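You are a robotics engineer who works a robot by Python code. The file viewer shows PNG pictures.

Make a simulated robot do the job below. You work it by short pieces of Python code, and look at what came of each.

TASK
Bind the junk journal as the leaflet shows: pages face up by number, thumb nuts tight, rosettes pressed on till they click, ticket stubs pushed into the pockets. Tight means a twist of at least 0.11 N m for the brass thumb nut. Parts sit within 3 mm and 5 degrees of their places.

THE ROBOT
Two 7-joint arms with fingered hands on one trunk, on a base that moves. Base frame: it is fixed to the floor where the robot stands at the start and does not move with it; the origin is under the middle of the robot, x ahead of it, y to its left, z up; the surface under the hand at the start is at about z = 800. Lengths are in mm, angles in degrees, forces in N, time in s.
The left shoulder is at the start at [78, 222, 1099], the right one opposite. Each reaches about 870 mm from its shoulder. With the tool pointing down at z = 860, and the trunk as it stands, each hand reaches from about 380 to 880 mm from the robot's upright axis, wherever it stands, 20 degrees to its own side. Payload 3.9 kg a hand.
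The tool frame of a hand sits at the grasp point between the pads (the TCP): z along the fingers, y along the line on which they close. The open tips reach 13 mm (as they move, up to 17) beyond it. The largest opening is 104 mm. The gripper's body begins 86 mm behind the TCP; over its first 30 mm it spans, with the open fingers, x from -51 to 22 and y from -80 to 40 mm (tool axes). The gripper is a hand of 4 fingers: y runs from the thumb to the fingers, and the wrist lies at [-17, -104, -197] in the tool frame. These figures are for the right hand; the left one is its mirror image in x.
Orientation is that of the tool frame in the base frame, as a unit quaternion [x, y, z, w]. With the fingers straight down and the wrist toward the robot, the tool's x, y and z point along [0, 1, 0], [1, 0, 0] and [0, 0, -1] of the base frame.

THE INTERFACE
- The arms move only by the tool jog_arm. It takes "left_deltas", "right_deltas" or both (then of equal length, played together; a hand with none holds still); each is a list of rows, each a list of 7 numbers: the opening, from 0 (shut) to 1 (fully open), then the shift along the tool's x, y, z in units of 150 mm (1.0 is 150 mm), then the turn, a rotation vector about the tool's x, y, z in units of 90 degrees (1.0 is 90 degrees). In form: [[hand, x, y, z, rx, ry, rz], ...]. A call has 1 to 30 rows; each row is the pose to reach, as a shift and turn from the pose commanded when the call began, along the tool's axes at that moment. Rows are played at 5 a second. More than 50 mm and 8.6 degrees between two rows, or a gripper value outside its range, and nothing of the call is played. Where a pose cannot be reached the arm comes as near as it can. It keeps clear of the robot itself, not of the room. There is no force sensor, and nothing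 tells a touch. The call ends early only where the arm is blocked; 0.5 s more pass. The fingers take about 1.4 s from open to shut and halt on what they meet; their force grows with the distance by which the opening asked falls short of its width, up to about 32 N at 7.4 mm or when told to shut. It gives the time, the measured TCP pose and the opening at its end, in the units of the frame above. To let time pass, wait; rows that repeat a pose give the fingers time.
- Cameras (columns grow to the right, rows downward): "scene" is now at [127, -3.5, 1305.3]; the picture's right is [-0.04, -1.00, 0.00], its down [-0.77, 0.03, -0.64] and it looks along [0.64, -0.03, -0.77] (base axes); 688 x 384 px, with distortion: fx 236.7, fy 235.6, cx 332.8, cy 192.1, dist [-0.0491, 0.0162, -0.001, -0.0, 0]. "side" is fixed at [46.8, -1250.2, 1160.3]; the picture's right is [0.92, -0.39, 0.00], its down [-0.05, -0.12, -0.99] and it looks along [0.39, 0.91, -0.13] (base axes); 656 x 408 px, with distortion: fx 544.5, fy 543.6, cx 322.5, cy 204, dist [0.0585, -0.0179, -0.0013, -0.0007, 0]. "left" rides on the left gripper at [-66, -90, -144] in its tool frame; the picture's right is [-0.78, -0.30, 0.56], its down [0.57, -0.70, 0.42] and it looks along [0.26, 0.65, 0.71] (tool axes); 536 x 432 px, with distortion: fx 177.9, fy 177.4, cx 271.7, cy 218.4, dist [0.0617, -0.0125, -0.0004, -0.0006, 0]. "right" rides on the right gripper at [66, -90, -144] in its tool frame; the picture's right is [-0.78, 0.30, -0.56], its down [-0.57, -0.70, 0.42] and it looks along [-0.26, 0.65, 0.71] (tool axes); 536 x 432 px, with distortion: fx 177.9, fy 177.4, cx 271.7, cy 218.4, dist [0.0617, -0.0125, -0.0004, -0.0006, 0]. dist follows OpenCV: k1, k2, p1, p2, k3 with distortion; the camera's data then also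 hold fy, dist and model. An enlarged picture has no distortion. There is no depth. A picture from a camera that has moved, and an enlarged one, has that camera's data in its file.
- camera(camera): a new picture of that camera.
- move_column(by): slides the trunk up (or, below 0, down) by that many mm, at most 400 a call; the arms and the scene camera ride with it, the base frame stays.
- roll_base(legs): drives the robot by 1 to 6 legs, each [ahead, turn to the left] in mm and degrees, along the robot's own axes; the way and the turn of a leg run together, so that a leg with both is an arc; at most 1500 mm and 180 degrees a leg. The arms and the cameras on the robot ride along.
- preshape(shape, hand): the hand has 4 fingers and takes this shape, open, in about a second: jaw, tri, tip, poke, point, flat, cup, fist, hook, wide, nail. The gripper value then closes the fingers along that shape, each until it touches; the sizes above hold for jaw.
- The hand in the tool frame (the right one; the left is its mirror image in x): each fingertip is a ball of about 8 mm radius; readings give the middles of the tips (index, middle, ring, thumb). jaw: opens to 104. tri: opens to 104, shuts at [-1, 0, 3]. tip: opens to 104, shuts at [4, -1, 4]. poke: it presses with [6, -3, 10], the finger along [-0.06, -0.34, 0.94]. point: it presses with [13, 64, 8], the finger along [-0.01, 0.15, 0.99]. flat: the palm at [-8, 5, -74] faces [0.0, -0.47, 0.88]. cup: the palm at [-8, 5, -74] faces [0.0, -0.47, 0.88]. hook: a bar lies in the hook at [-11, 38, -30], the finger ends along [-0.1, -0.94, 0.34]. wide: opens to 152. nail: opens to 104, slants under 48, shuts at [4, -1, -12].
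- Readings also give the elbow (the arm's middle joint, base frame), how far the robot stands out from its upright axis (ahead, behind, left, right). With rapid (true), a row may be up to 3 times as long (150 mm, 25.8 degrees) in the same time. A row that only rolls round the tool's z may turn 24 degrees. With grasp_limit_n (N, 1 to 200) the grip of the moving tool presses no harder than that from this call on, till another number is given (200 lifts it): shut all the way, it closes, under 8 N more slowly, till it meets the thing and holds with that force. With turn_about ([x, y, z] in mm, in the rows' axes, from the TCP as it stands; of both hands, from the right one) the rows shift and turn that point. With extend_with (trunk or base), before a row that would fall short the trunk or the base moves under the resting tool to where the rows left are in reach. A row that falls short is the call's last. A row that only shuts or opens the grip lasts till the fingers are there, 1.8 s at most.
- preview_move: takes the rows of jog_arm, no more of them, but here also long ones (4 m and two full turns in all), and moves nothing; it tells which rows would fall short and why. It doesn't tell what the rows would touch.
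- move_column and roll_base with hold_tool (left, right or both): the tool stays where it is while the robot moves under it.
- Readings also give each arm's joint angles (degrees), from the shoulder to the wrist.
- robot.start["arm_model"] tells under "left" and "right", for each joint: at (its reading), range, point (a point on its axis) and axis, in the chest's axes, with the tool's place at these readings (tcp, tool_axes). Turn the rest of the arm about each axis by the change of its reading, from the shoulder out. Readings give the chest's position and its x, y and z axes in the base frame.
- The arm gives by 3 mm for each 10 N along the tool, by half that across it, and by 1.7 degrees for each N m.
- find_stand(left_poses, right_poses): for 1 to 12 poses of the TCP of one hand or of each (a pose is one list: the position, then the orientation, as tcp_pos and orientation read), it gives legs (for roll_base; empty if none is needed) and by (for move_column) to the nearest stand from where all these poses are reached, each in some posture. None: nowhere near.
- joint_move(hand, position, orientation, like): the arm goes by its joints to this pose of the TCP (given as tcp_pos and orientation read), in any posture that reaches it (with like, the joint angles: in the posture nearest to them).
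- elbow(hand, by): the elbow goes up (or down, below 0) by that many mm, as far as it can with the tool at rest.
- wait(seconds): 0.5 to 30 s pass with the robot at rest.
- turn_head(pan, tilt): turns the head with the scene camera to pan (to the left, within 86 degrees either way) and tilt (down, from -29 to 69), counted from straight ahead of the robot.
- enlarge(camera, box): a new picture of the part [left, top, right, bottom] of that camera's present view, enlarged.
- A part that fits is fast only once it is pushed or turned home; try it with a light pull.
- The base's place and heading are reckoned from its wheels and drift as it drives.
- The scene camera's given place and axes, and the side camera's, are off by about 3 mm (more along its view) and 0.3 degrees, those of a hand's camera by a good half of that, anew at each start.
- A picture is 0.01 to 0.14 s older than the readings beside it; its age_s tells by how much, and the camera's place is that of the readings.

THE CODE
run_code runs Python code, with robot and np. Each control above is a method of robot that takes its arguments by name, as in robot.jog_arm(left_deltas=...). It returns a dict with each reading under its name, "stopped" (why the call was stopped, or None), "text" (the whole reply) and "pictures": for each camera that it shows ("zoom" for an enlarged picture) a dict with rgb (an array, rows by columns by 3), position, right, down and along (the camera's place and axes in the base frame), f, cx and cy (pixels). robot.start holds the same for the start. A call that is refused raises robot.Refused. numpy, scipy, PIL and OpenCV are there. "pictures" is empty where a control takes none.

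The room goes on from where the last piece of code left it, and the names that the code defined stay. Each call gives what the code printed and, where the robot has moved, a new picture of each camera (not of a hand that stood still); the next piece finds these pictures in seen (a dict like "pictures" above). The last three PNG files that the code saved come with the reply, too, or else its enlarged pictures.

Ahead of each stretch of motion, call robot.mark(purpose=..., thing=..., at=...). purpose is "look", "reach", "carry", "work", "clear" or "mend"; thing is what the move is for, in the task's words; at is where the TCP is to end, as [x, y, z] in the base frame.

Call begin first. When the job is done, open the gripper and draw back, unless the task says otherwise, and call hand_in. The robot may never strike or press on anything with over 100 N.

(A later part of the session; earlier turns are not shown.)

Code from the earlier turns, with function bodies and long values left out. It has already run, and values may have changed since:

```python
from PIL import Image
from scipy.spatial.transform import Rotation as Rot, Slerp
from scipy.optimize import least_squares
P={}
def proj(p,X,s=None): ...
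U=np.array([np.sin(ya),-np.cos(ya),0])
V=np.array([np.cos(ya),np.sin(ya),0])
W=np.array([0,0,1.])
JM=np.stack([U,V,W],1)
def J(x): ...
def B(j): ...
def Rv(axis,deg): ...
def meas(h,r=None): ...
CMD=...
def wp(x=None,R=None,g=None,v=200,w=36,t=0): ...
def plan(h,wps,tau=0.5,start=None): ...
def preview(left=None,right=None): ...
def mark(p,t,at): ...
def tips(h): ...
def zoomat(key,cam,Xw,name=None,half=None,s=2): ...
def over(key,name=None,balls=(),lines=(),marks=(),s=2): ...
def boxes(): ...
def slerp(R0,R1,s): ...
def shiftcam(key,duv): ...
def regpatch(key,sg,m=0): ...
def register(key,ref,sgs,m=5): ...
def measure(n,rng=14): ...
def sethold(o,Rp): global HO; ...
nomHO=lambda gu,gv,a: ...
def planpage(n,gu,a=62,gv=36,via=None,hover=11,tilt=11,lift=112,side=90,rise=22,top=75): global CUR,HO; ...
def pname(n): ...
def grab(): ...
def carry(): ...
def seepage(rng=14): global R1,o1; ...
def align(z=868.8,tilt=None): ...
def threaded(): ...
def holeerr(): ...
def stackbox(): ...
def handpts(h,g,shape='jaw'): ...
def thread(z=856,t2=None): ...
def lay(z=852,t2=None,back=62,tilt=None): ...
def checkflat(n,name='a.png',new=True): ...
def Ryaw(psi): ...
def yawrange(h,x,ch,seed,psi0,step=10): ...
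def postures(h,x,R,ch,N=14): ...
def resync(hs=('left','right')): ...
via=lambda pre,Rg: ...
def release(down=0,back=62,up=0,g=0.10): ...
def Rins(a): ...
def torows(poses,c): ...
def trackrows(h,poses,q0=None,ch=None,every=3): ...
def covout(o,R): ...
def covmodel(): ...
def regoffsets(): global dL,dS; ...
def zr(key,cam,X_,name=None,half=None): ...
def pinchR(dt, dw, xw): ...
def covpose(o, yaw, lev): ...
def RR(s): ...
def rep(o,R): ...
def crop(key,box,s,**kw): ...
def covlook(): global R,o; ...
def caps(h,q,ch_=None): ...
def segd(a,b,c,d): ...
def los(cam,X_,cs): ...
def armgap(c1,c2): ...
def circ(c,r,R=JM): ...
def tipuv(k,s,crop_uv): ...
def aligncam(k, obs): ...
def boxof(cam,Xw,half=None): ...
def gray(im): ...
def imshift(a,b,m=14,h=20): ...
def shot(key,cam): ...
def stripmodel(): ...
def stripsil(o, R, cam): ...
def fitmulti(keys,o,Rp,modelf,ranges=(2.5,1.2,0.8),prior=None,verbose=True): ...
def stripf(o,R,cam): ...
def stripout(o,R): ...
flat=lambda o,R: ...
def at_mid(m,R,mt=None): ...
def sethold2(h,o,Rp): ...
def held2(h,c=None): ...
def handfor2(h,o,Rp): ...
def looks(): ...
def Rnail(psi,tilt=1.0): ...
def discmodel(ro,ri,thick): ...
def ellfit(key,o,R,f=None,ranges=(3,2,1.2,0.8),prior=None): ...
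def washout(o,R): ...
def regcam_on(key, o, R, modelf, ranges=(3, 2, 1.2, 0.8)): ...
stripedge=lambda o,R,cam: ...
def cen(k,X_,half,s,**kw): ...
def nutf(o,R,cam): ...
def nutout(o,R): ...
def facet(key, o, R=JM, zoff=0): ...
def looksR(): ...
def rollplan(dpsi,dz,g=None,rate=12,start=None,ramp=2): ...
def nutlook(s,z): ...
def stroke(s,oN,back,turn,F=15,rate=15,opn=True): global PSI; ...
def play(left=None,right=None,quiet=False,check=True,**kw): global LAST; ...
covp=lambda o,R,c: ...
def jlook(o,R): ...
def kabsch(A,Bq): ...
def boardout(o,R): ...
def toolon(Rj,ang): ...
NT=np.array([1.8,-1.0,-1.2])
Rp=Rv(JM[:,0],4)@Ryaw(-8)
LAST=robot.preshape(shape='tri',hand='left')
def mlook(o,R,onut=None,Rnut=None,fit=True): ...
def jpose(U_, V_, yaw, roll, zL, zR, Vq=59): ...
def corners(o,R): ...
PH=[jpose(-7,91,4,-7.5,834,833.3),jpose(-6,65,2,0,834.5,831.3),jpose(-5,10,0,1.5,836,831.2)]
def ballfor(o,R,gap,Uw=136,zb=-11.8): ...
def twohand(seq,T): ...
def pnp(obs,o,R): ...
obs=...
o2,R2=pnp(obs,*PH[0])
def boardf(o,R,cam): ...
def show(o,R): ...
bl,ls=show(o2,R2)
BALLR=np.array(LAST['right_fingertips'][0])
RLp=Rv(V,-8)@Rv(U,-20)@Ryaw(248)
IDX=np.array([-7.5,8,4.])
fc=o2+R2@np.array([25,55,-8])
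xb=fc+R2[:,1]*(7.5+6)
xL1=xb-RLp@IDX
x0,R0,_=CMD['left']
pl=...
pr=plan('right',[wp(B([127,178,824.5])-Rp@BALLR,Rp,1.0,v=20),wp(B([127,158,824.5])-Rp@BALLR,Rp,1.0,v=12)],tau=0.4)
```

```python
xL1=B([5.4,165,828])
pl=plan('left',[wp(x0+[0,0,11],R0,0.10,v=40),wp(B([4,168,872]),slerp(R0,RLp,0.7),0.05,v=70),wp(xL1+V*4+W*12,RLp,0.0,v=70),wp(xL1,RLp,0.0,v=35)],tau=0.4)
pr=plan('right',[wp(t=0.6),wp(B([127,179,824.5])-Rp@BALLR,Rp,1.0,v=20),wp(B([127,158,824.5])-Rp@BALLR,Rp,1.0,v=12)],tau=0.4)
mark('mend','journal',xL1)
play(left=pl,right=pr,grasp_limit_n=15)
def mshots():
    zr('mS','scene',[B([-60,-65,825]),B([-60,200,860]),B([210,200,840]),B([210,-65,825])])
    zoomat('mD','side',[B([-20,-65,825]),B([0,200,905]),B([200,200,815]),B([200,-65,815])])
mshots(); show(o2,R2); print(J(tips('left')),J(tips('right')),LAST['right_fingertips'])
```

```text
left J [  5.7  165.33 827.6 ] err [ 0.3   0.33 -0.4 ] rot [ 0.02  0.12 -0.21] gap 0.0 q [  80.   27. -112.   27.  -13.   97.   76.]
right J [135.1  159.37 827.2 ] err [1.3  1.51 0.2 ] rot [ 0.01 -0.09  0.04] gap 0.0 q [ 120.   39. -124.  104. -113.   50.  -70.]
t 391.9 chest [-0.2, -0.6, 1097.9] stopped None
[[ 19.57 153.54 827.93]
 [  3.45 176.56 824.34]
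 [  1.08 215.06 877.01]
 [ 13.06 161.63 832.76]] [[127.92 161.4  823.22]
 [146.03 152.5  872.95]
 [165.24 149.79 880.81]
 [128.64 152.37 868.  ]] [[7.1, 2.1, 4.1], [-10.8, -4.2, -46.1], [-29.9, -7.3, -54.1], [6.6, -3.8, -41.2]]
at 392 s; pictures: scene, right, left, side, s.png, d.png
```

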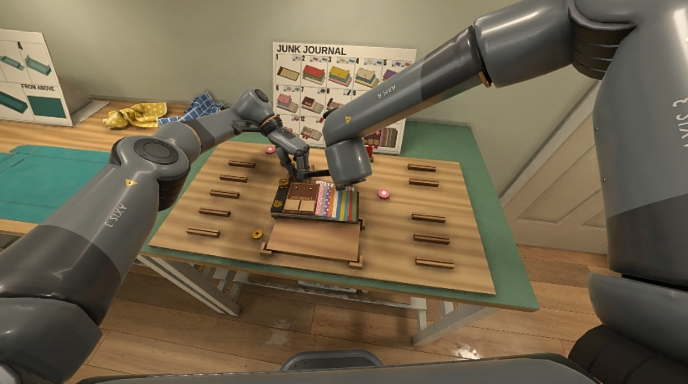

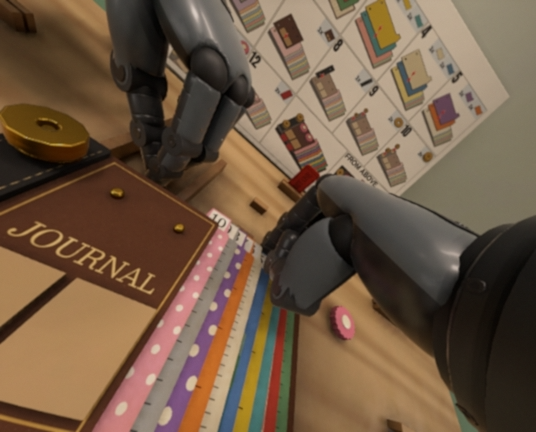

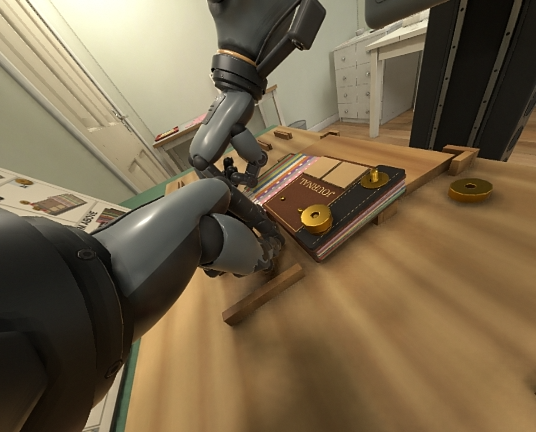

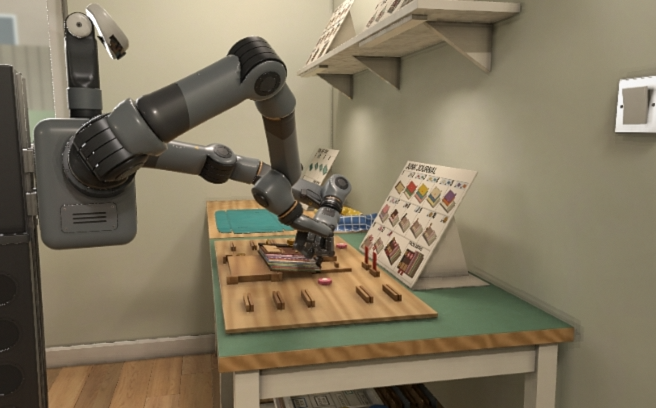

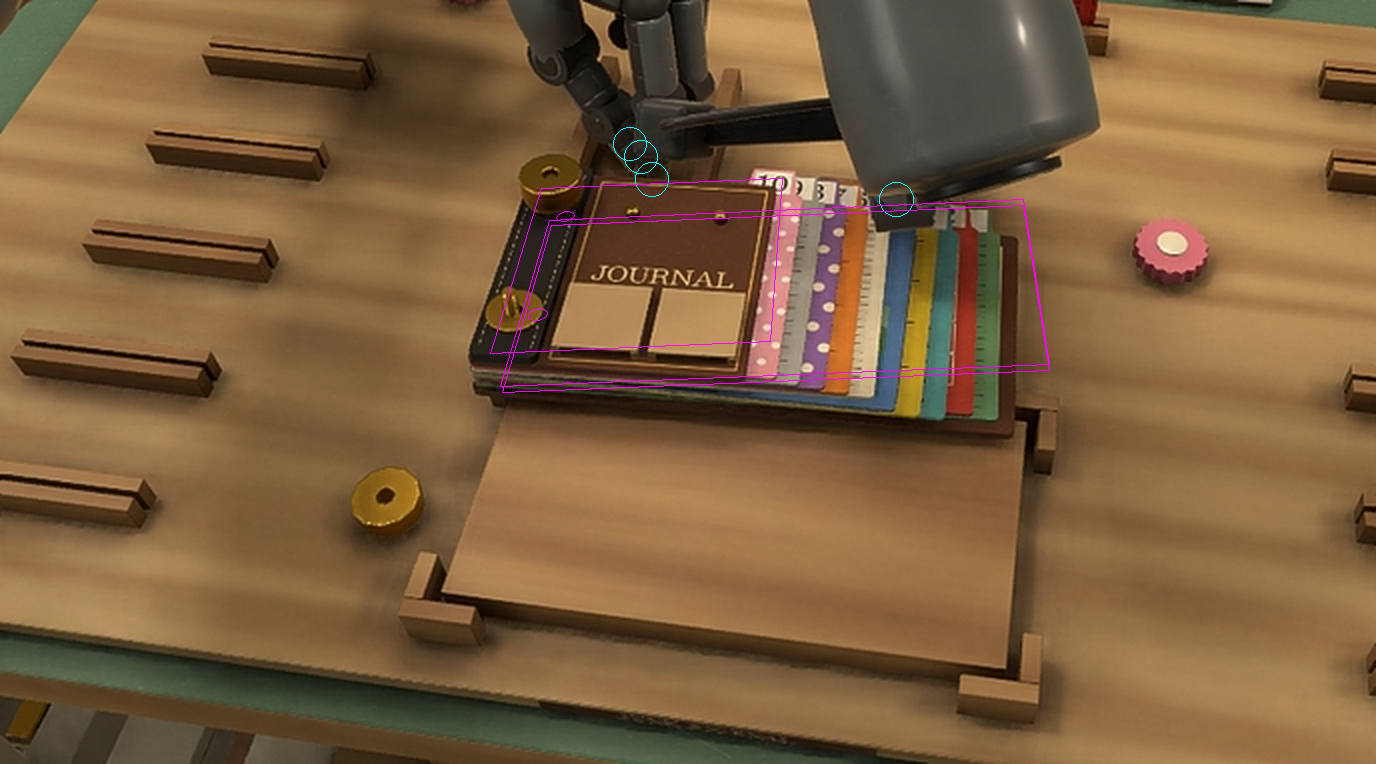

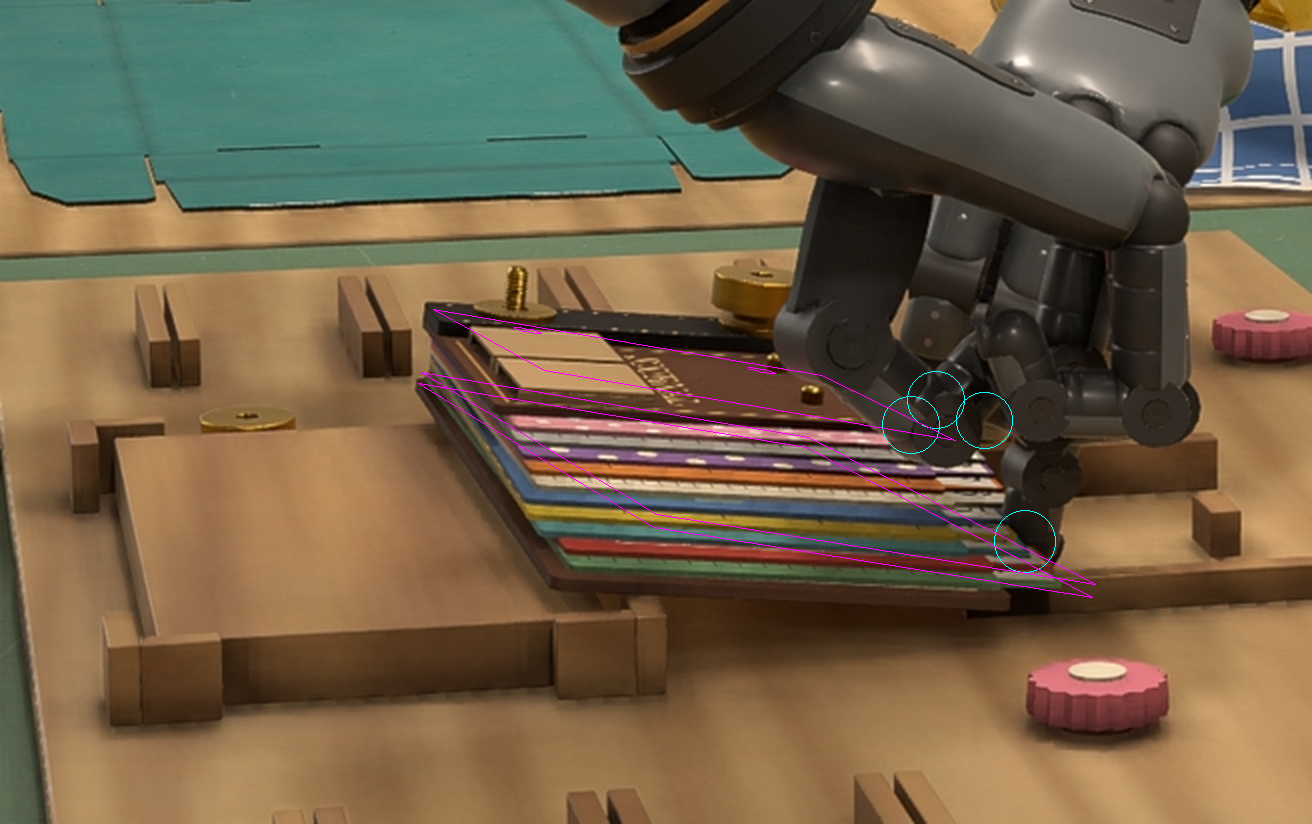

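```python
obs=[('mS',(196.5,-55,-16.9),(1015,435)),('mD',(196.5,-55,-16.9),(556,579)),('mS',(196.5,55,-16.9),(1018,237)),('mD',(196.5,55,-16.9),(1010,597)),
('mS',(0,-33,17),(510,291)),('mD',(0,-33,17),(517,267)),('mS',(33.7,31,3.8),(633,210)),('mS',(71,31,3.8),(721,214)),('mD',(71,31,3.8),(812,387)),('mS',(0,33,18.8),(550,172)),('mD',(0,33,18.8),(761,273)),('mD',(-13.5,-55,-16.9),(416,378))]
o3,R3=pnp(obs,o2,R2); rep(o3,R3); print(corners(o3,R3))
zr('nL','left',[B([-30,20,830]),B([-30,150,815]),B([130,160,840]),B([190,40,840])])
zoomat('nR','right',[B([0,150,830]),B([190,150,815]),B([100,30,830])])
bl,ls=show(o3,R3); a=over('nL',None,balls=bl,lines=ls); b=over('nR',None,balls=bl,lines=ls); Image.fromarray(np.hstack([a,b])).save('h.png')
print(R3.T@(tips('right')[0]-o3), (tips('left')-o3)@R3)
```

```text
[ 0.6  0.3 -3.3  0.4  1.7 -1.6  5.3  0.3 -2.3 -0.7  1.  -0.3 -0.5 -0.9  0.1  1.9 -3.9  0.2 -0.4  0.9  2.1  0.4 -0.6 -0.6]
o [ -9.96  84.75 848.58] rot [-6.16  0.25  2.87] holeN [ -8.3   51.98 852.12] holeF [-11.61 117.52 845.04]
[[-20.7, 27.3, 834.8], [189.0, 37.8, 833.3], [183.5, 147.0, 821.5], [-26.2, 136.6, 823.0]]
[141.69  71.91 -16.74] [[ 33.05  69.04 -13.09]
 [ 18.13  93.09 -14.21]
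 [ 17.3  125.79  42.28]
 [ 26.92  76.88  -7.43]]
at 393 s; pictures: s.png, d.png
```

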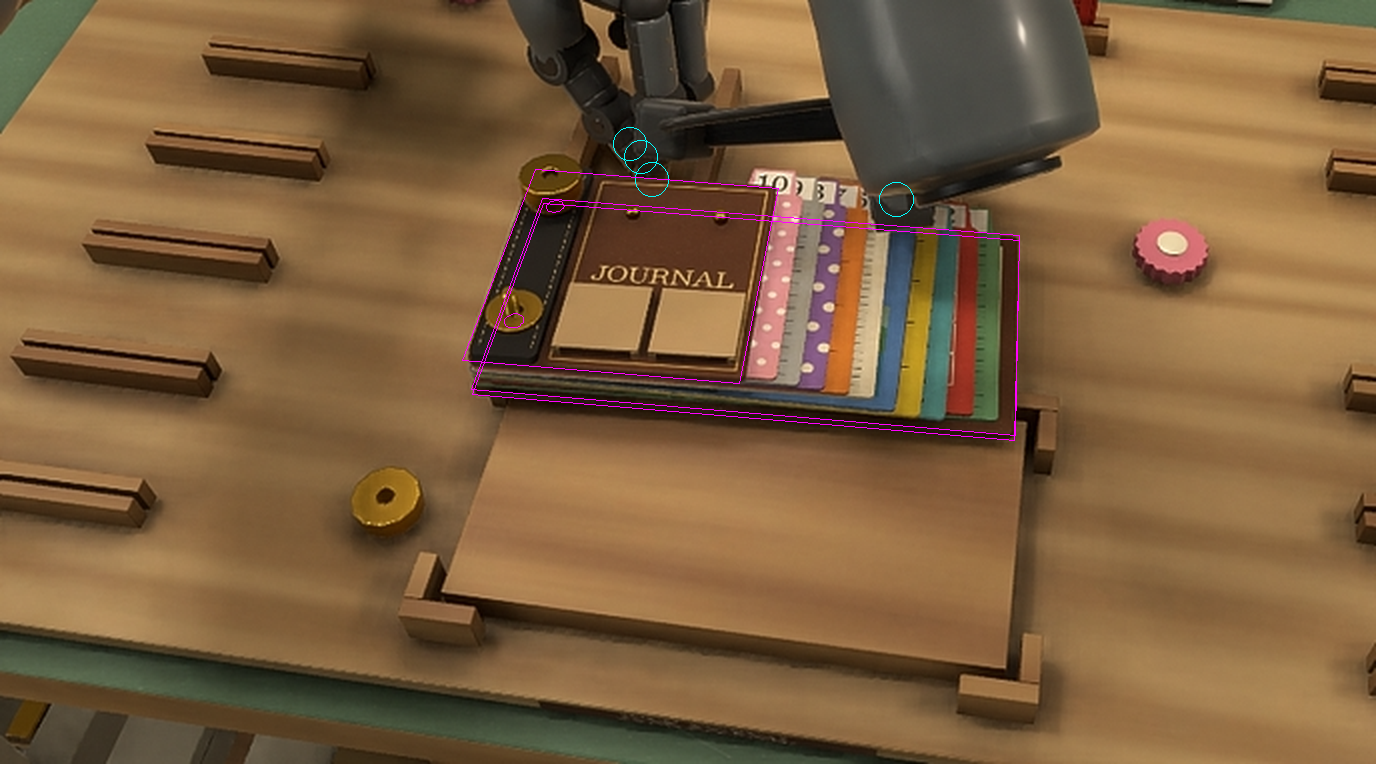

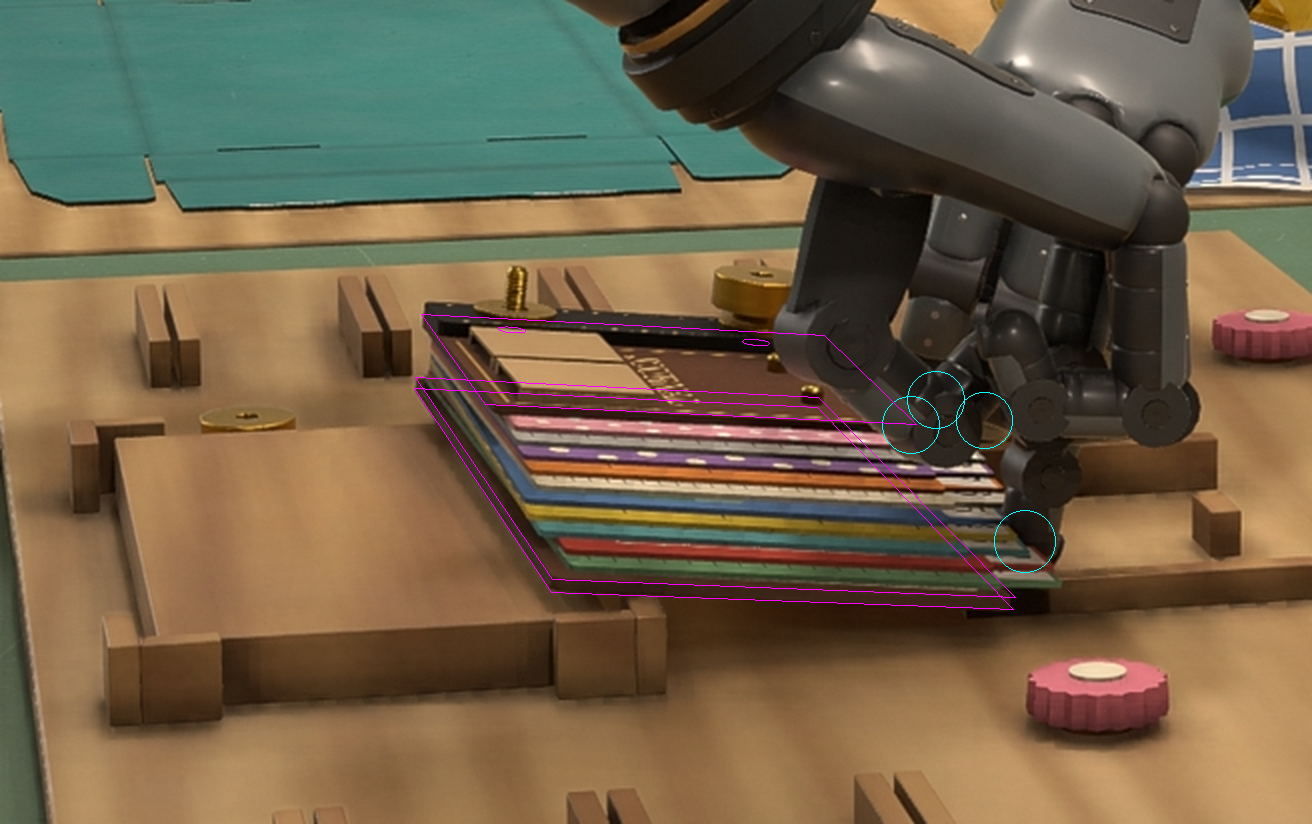

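```python
xl,Rl,_=CMD['left']; xr,Rr,_=CMD['right']
steps=[(16,16,1.5,1.2),(25,24.5,4,0.7),(33,32,9,0.7),(40,39,13,0.6)]
pl=plan('left',[wp(xl-V*a+W*dz,Rl,0.0,t=t) for a,b,dz,t in steps],tau=0.4)
pr=plan('right',[wp(xr-V*b+W*dz,Rr,1.0,t=t) for a,b,dz,t in steps],tau=0.4)
mark('mend','journal',pl[-1][0])
play(left=pl,right=pr)
mshots(); o4,R4=jpose(-10,52,0,2.5,831,831,Vq=55.7); show(o4,R4); print(J(tips('left')),J(tips('right')),LAST['right_fingertips'])
```

```text
left J [  4.8  125.76 839.7 ] err [-0.6   0.76 -1.3 ] rot [ 0.02  0.12 -0.21] gap 0.0 q [  83.   42. -108.   53.  -18.   86.   80.]
right J [134.53 121.29 840.7 ] err [0.72 2.43 0.7 ] rot [ 0.01 -0.09  0.04] gap 0.0 q [ 123.   40. -123.  111. -113.   53.  -65.]
t 397.0 chest [0.4, -1.6, 1097.6] stopped None
[[  3.09 118.39 840.03]
 [  5.42 135.99 835.7 ]
 [ -1.6  176.25 888.37]
 [ 14.02 126.12 844.16]] [[127.94 121.21 837.08]
 [145.45 114.41 886.45]
 [164.67 111.71 894.31]
 [128.06 114.29 881.5 ]] [[6.6, 0.0, 3.6], [-10.8, -4.2, -46.1], [-29.9, -7.3, -54.1], [6.6, -3.8, -41.2]]
at 397 s; pictures: scene, right, left, side, s.png, d.png
```

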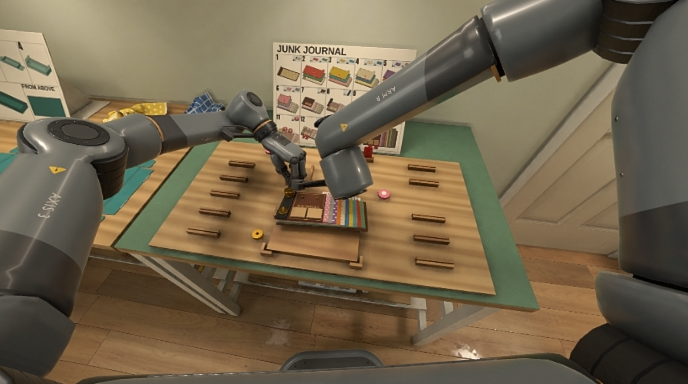

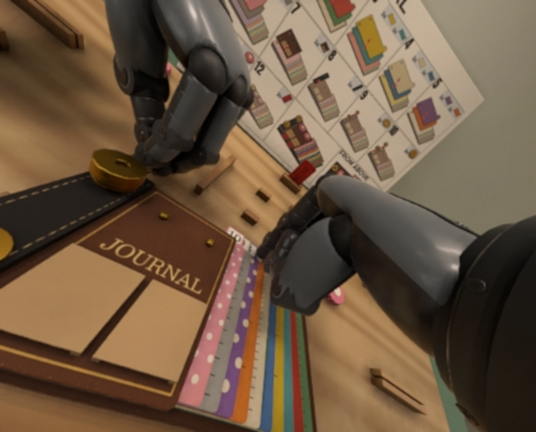

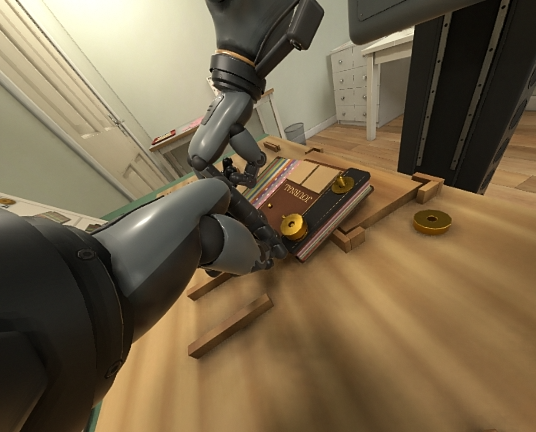

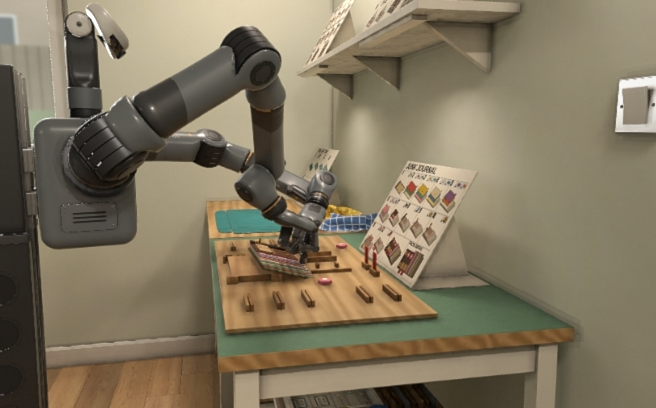

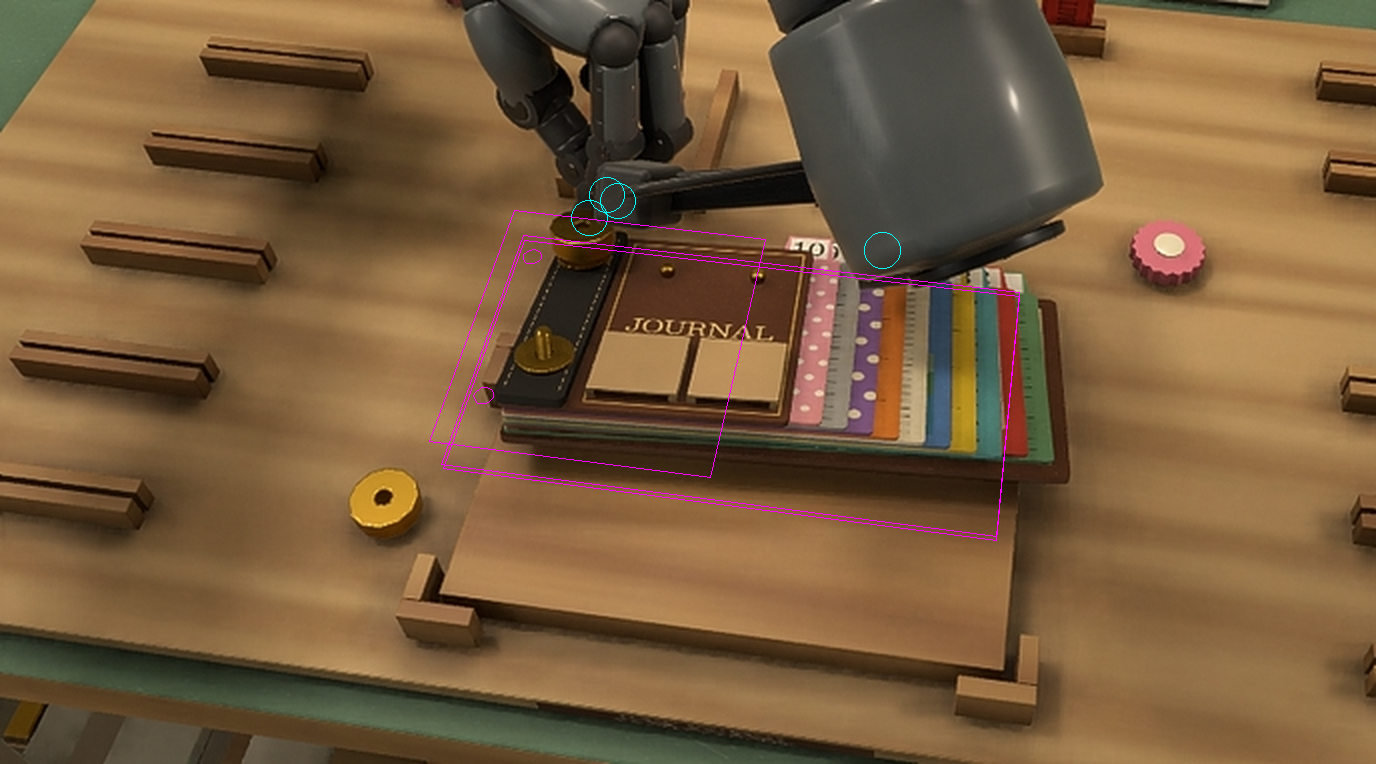

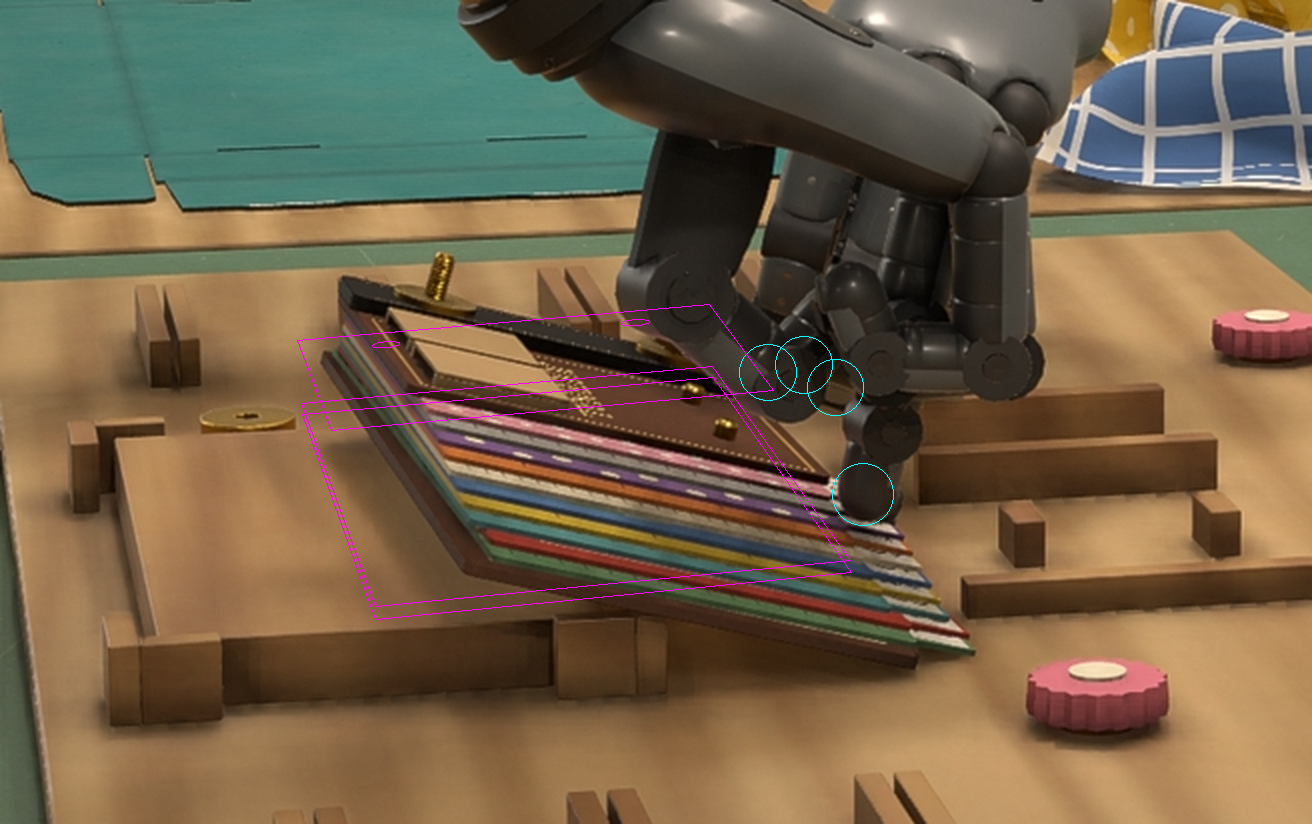

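```python
obs=[('mS',(196.5,-55,-16.9),(1070,480)),('mD',(196.5,-55,-16.9),(467,561)),('mS',(196.5,55,-16.9),(1056,300)),('mD',(196.5,55,-16.9),(921,657)),
('mS',(0,-33,17),(543,327)),('mD',(0,-33,17),(444,255)),('mS',(33.7,31,3.8),(667,269)),('mS',(71,31,3.8),(757,274)),('mD',(71,31,3.8),(727,421)),('mD',(33.7,31,3.8),(695,385)),('mS',(0,33,18.8),(583,224)),('mD',(-13.5,-55,-16.9),(322,352))]
o4,R4=pnp(obs,o3,R3); rep(o4,R4); print(corners(o4,R4))
zr('nL','left',[B([-30,20,830]),B([-30,130,815]),B([60,160,840]),B([60,20,840])])
zoomat('nR','right',[B([0,150,830]),B([120,150,815]),B([0,80,830])])
bl,ls=show(o4,R4); over('nL','l.png',balls=bl,lines=ls); over('nR','r.png',balls=bl,lines=ls); over('mS','s2.png',balls=bl,lines=ls)
print(R4.T@(tips('right')[0]-o4), (tips('left')-o4)@R4)
```

```text
[ 1.9 -0.3 -1.7  0.5  1.7  0.   1.2  0.4 -0.9  2.5  2.3  0.2 -1.7 -3.4 -0.5 -2.  -0.4 -0.4 -0.7  1.2 -1.1  2.5 -0.1 -1.4]
o [ 11.1   59.71 851.82] rot [-16.07   0.46   4.07] holeN [ 13.45  28.08 860.94] holeF [  8.75  91.34 842.7 ]
[[1.6, 0.6, 848.1], [211.1, 15.0, 844.4], [203.2, 120.5, 814.0], [-6.2, 106.0, 817.7]]
[121.05  54.7    2.62] [[ -3.73  60.07   4.93]
 [ -0.11  77.97   5.64]
 [ -5.28 102.51  67.41]
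 [  7.63  65.56  11.02]]
at 399 s; pictures: l.png, r.png, s2.png
```

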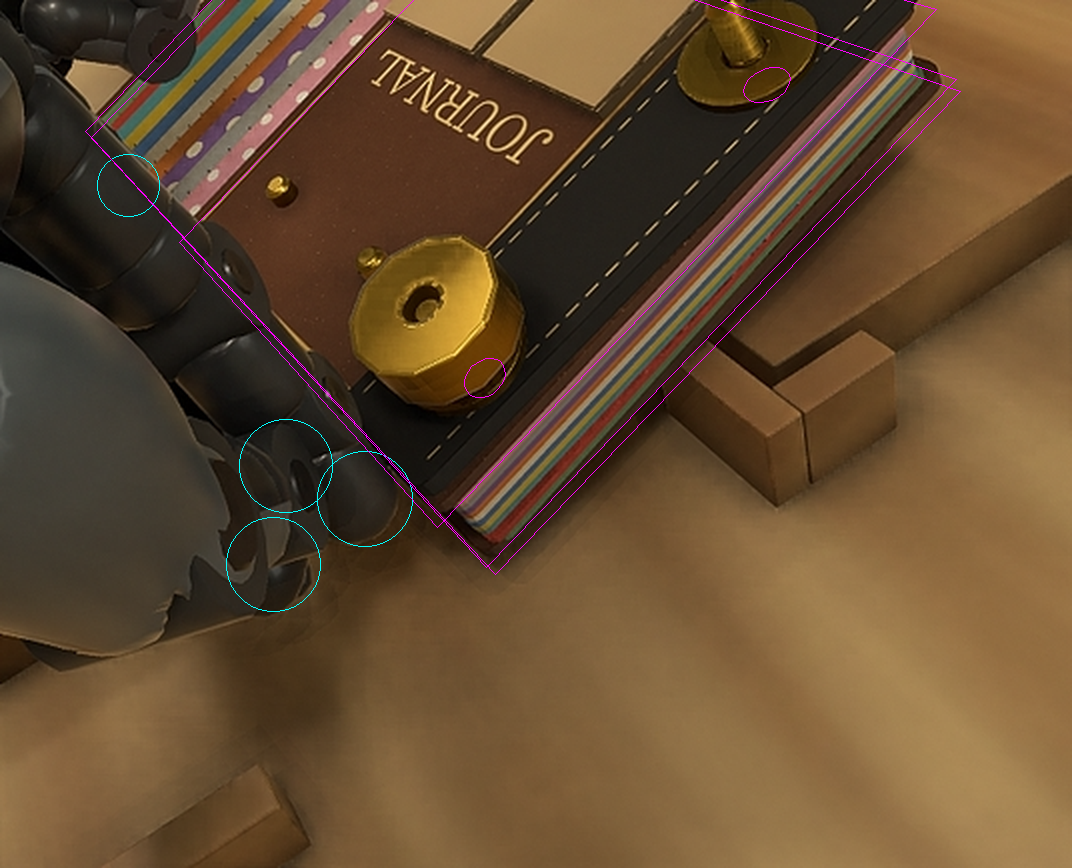

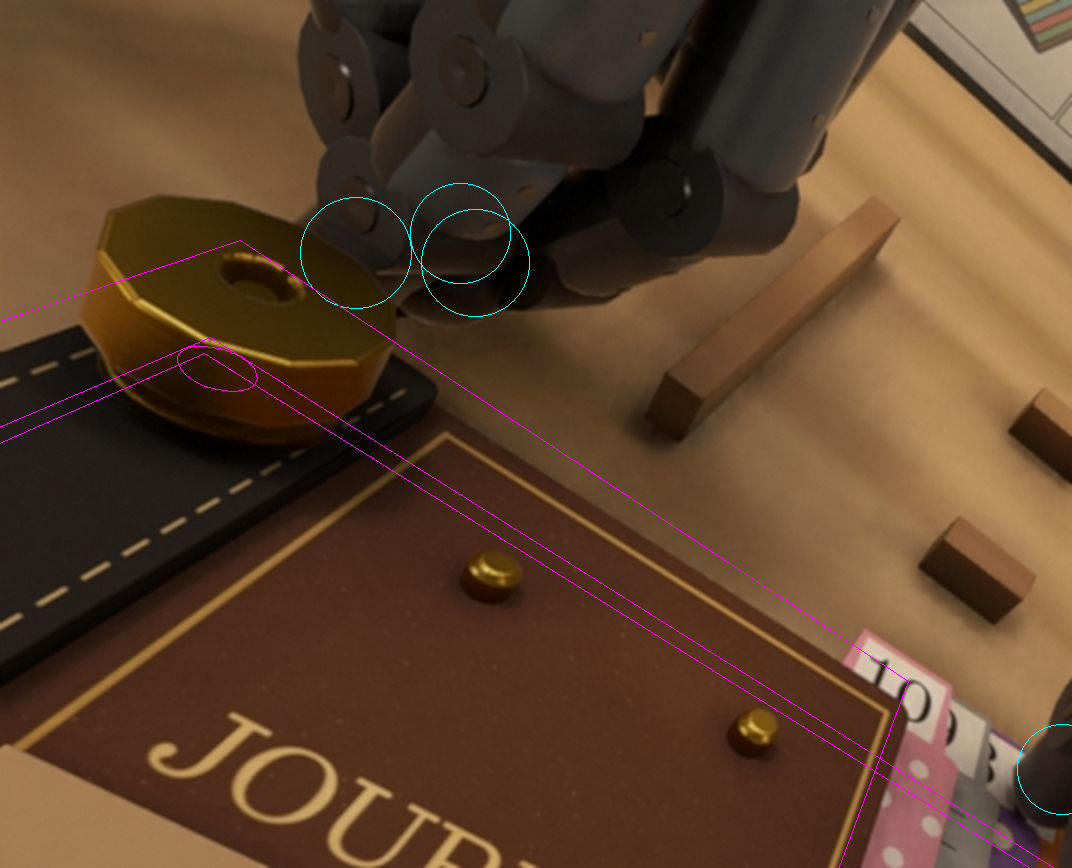

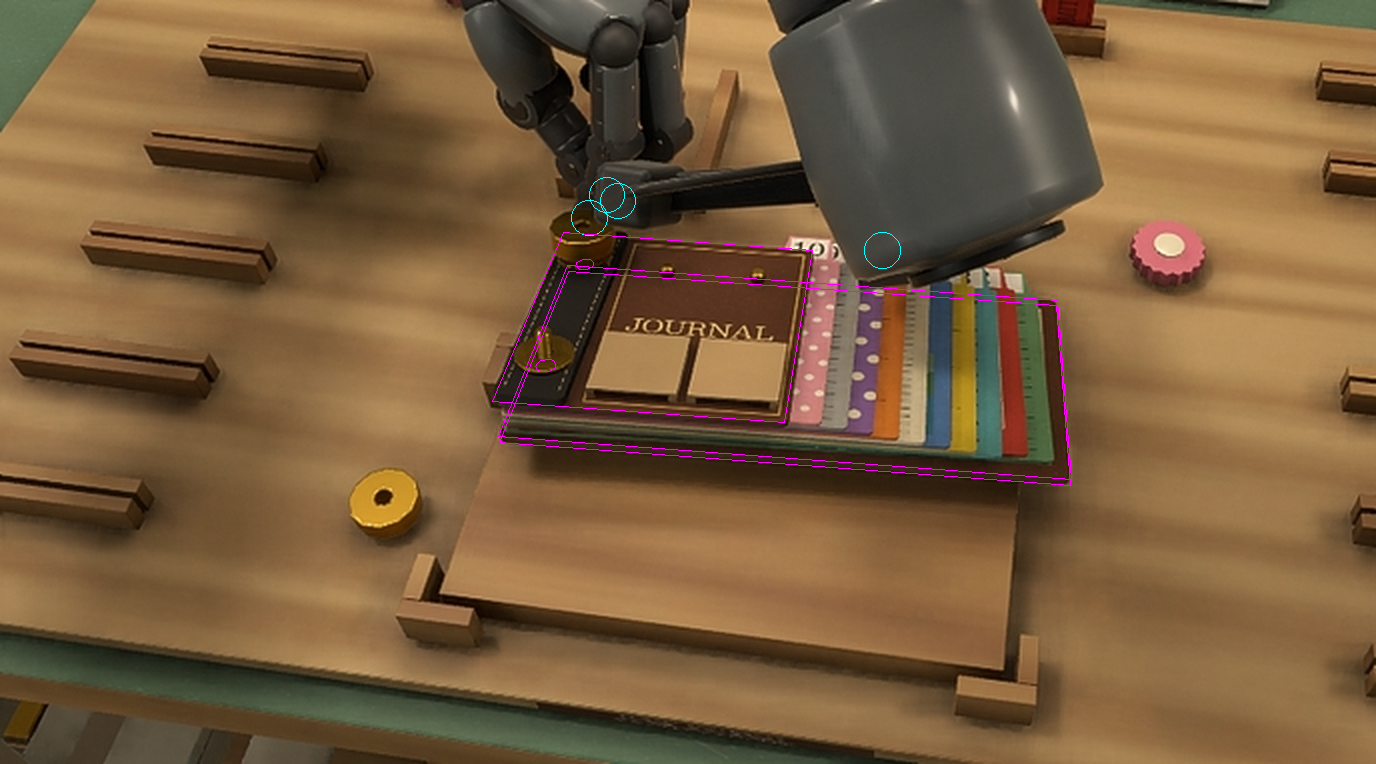

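```python
xl,Rl,_=CMD['left']; xr,Rr,_=CMD['right']
on4=o4+R4@np.array([0,33,18.8]); Rg4=toolon(R4,-30); xg4=on4-Rg4@NT; xh=xg4+R4[:,2]*30
print(J(on4),J(xh))
pl=plan('left',[wp(xl+V*9+W*3,Rl,0.0,v=30),wp(xl+V*8+W*40,slerp(Rl,Rg4,0.5),0.25,v=60),wp(xh,Rg4,0.40,v=60)],tau=0.4)
pr=plan('right',[wp(xr+V*8+W*2,Rr,1.0,v=30),wp(B([142,146,838])-Rp@BALLR,Rp,1.0,v=40)],tau=0.4)
mark('mend','journal',xh)
play(left=pl,right=pr)
mshots(); show(o4,R4); print(J(tips('left')),J(tips('right')),LAST['left_fingertips'])
```

```text
[  8.71  96.54 860.77] [  8.77 102.54 889.01]
left J [  7.74 102.29 889.6 ] err [-1.02 -0.25  0.59] rot [ 0.26 -0.2   0.15] gap 39.9 q [  92.   46. -110.   63.  -23.   89.   76.]
right J [148.92 146.73 841.8 ] err [0.11 0.88 1.3 ] rot [ 0.01 -0.09  0.04] gap 0.0 q [ 122.   42. -125.  109. -113.   50.  -70.]
t 401.7 chest [-0.7, 0.2, 1097.5] stopped None
[[ 30.71  81.28 891.64]
 [ 38.66  98.65 886.77]
 [ 14.86 145.27 933.5 ]
 [-18.43 113.41 883.17]] [[141.92 146.92 838.39]
 [159.84 139.86 887.55]
 [179.06 137.16 895.41]
 [142.1  140.91 881.38]] [[-8.7, 29.7, 3.9], [11.0, 29.0, 3.9], [29.7, -6.1, -53.9], [-0.2, -29.0, 3.0]]
at 402 s; pictures: scene, right, left, side, s.png, d.png
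```

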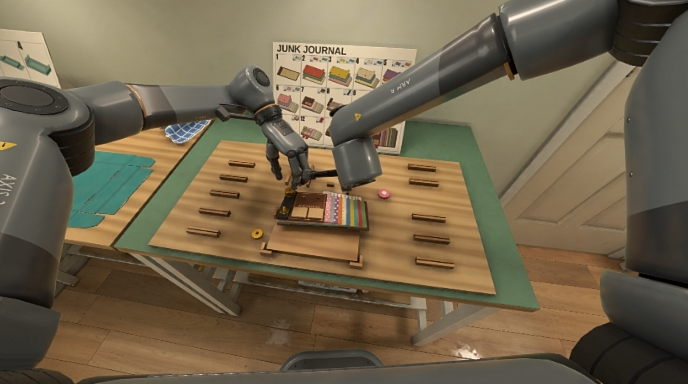

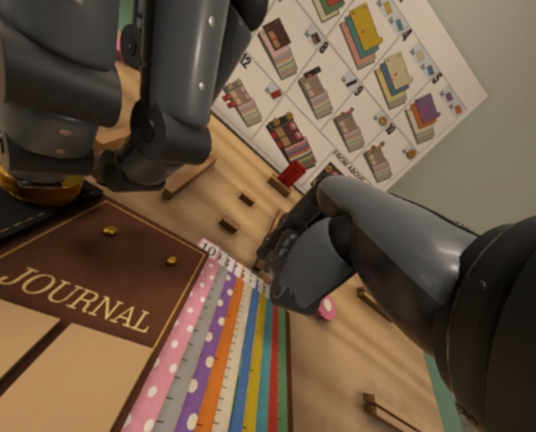

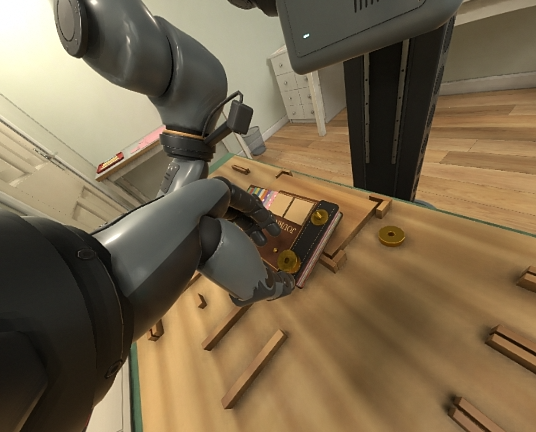

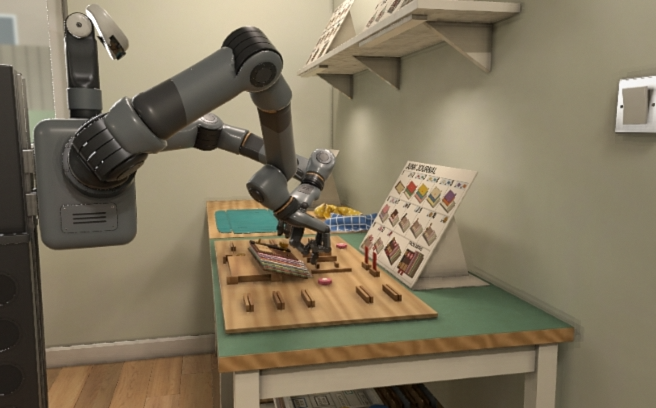

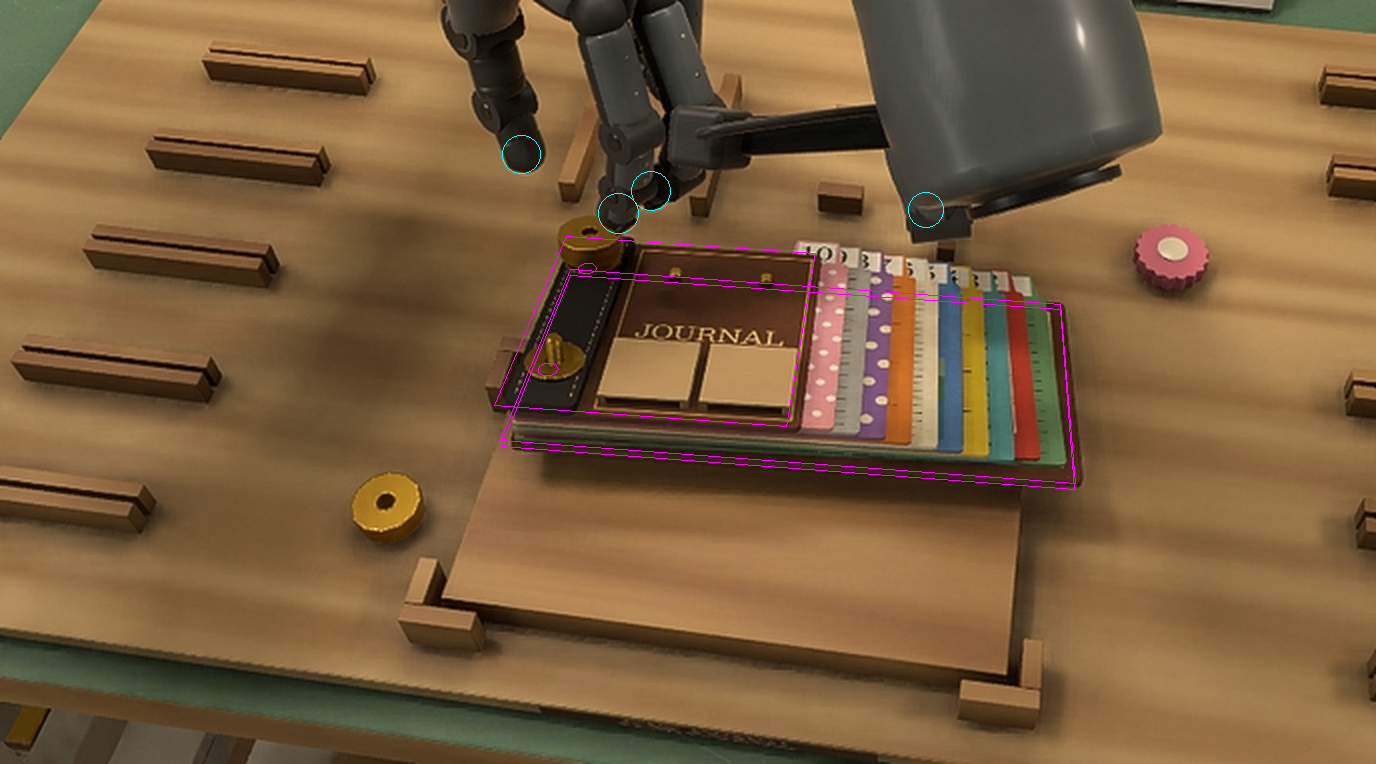

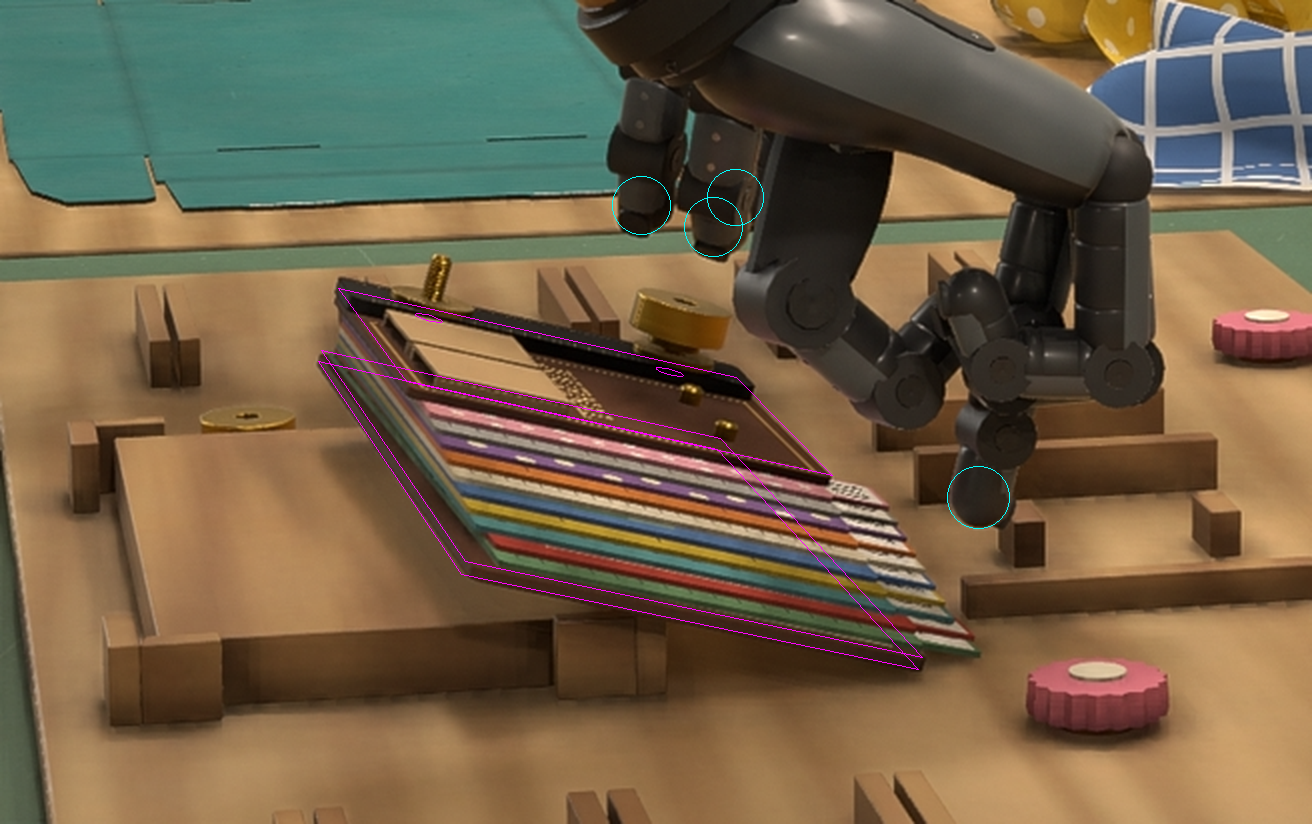

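```python
zoomat('mL','left',[B([-30,0,850]),B([-30,125,815]),B([70,125,840]),B([70,0,860])])
o5,R5=fitmulti(['mS','mD','mL'],o4+U*2.5,R4,covp,ranges=(2.5,1.5,0.8)); rep(o5,R5); print(corners(o5,R5))
on5=o5+R5@np.array([0,33,18.8])
zoomat('nD','side',[on5]); zr('nS','scene',[on5]); zoomat('nL','left',[on5])
n5,Rn5=fitmulti(['nD','nS','nL'],on5,R5,nutf,ranges=(2,1.2,0.6),prior=lambda o_,R_: np.cross(R_[:,2],R5[:,2])*50)
print(J(on5),J(n5))
ims=[cen(k,n5,220,2,lines=nutout(n5,Rn5)) for k in ('nD','nS','nL')]
Image.fromarray(np.hstack(ims)).save('n.png')
over('mL','l.png',lines=covout(o5,R5)+boardout(o5,R5)); over('mD','d.png',lines=covout(o5,R5)+boardout(o5,R5))
```

```text
fit [('mS', 95, 0.07), ('mD', 87, 0.05), ('mL', 72, 0.19)]
o [ 15.08  58.45 852.28] rot [-16.33   0.75   5.27] holeN [ 18.13  26.92 861.52] holeF [ 12.03  89.98 843.03]
[[6.7, -0.9, 848.9], [215.8, 17.7, 843.5], [205.7, 122.8, 812.7], [-3.4, 104.2, 818.1]]
 fit [('nD', 21, 0.08), ('nS', 46, 0.14), ('nL', 46, 0.15)]
[ 12.02  95.27 861.07] [ 11.18  95.88 861.04]
at 402 s; pictures: n.png, l.png, d.png
```

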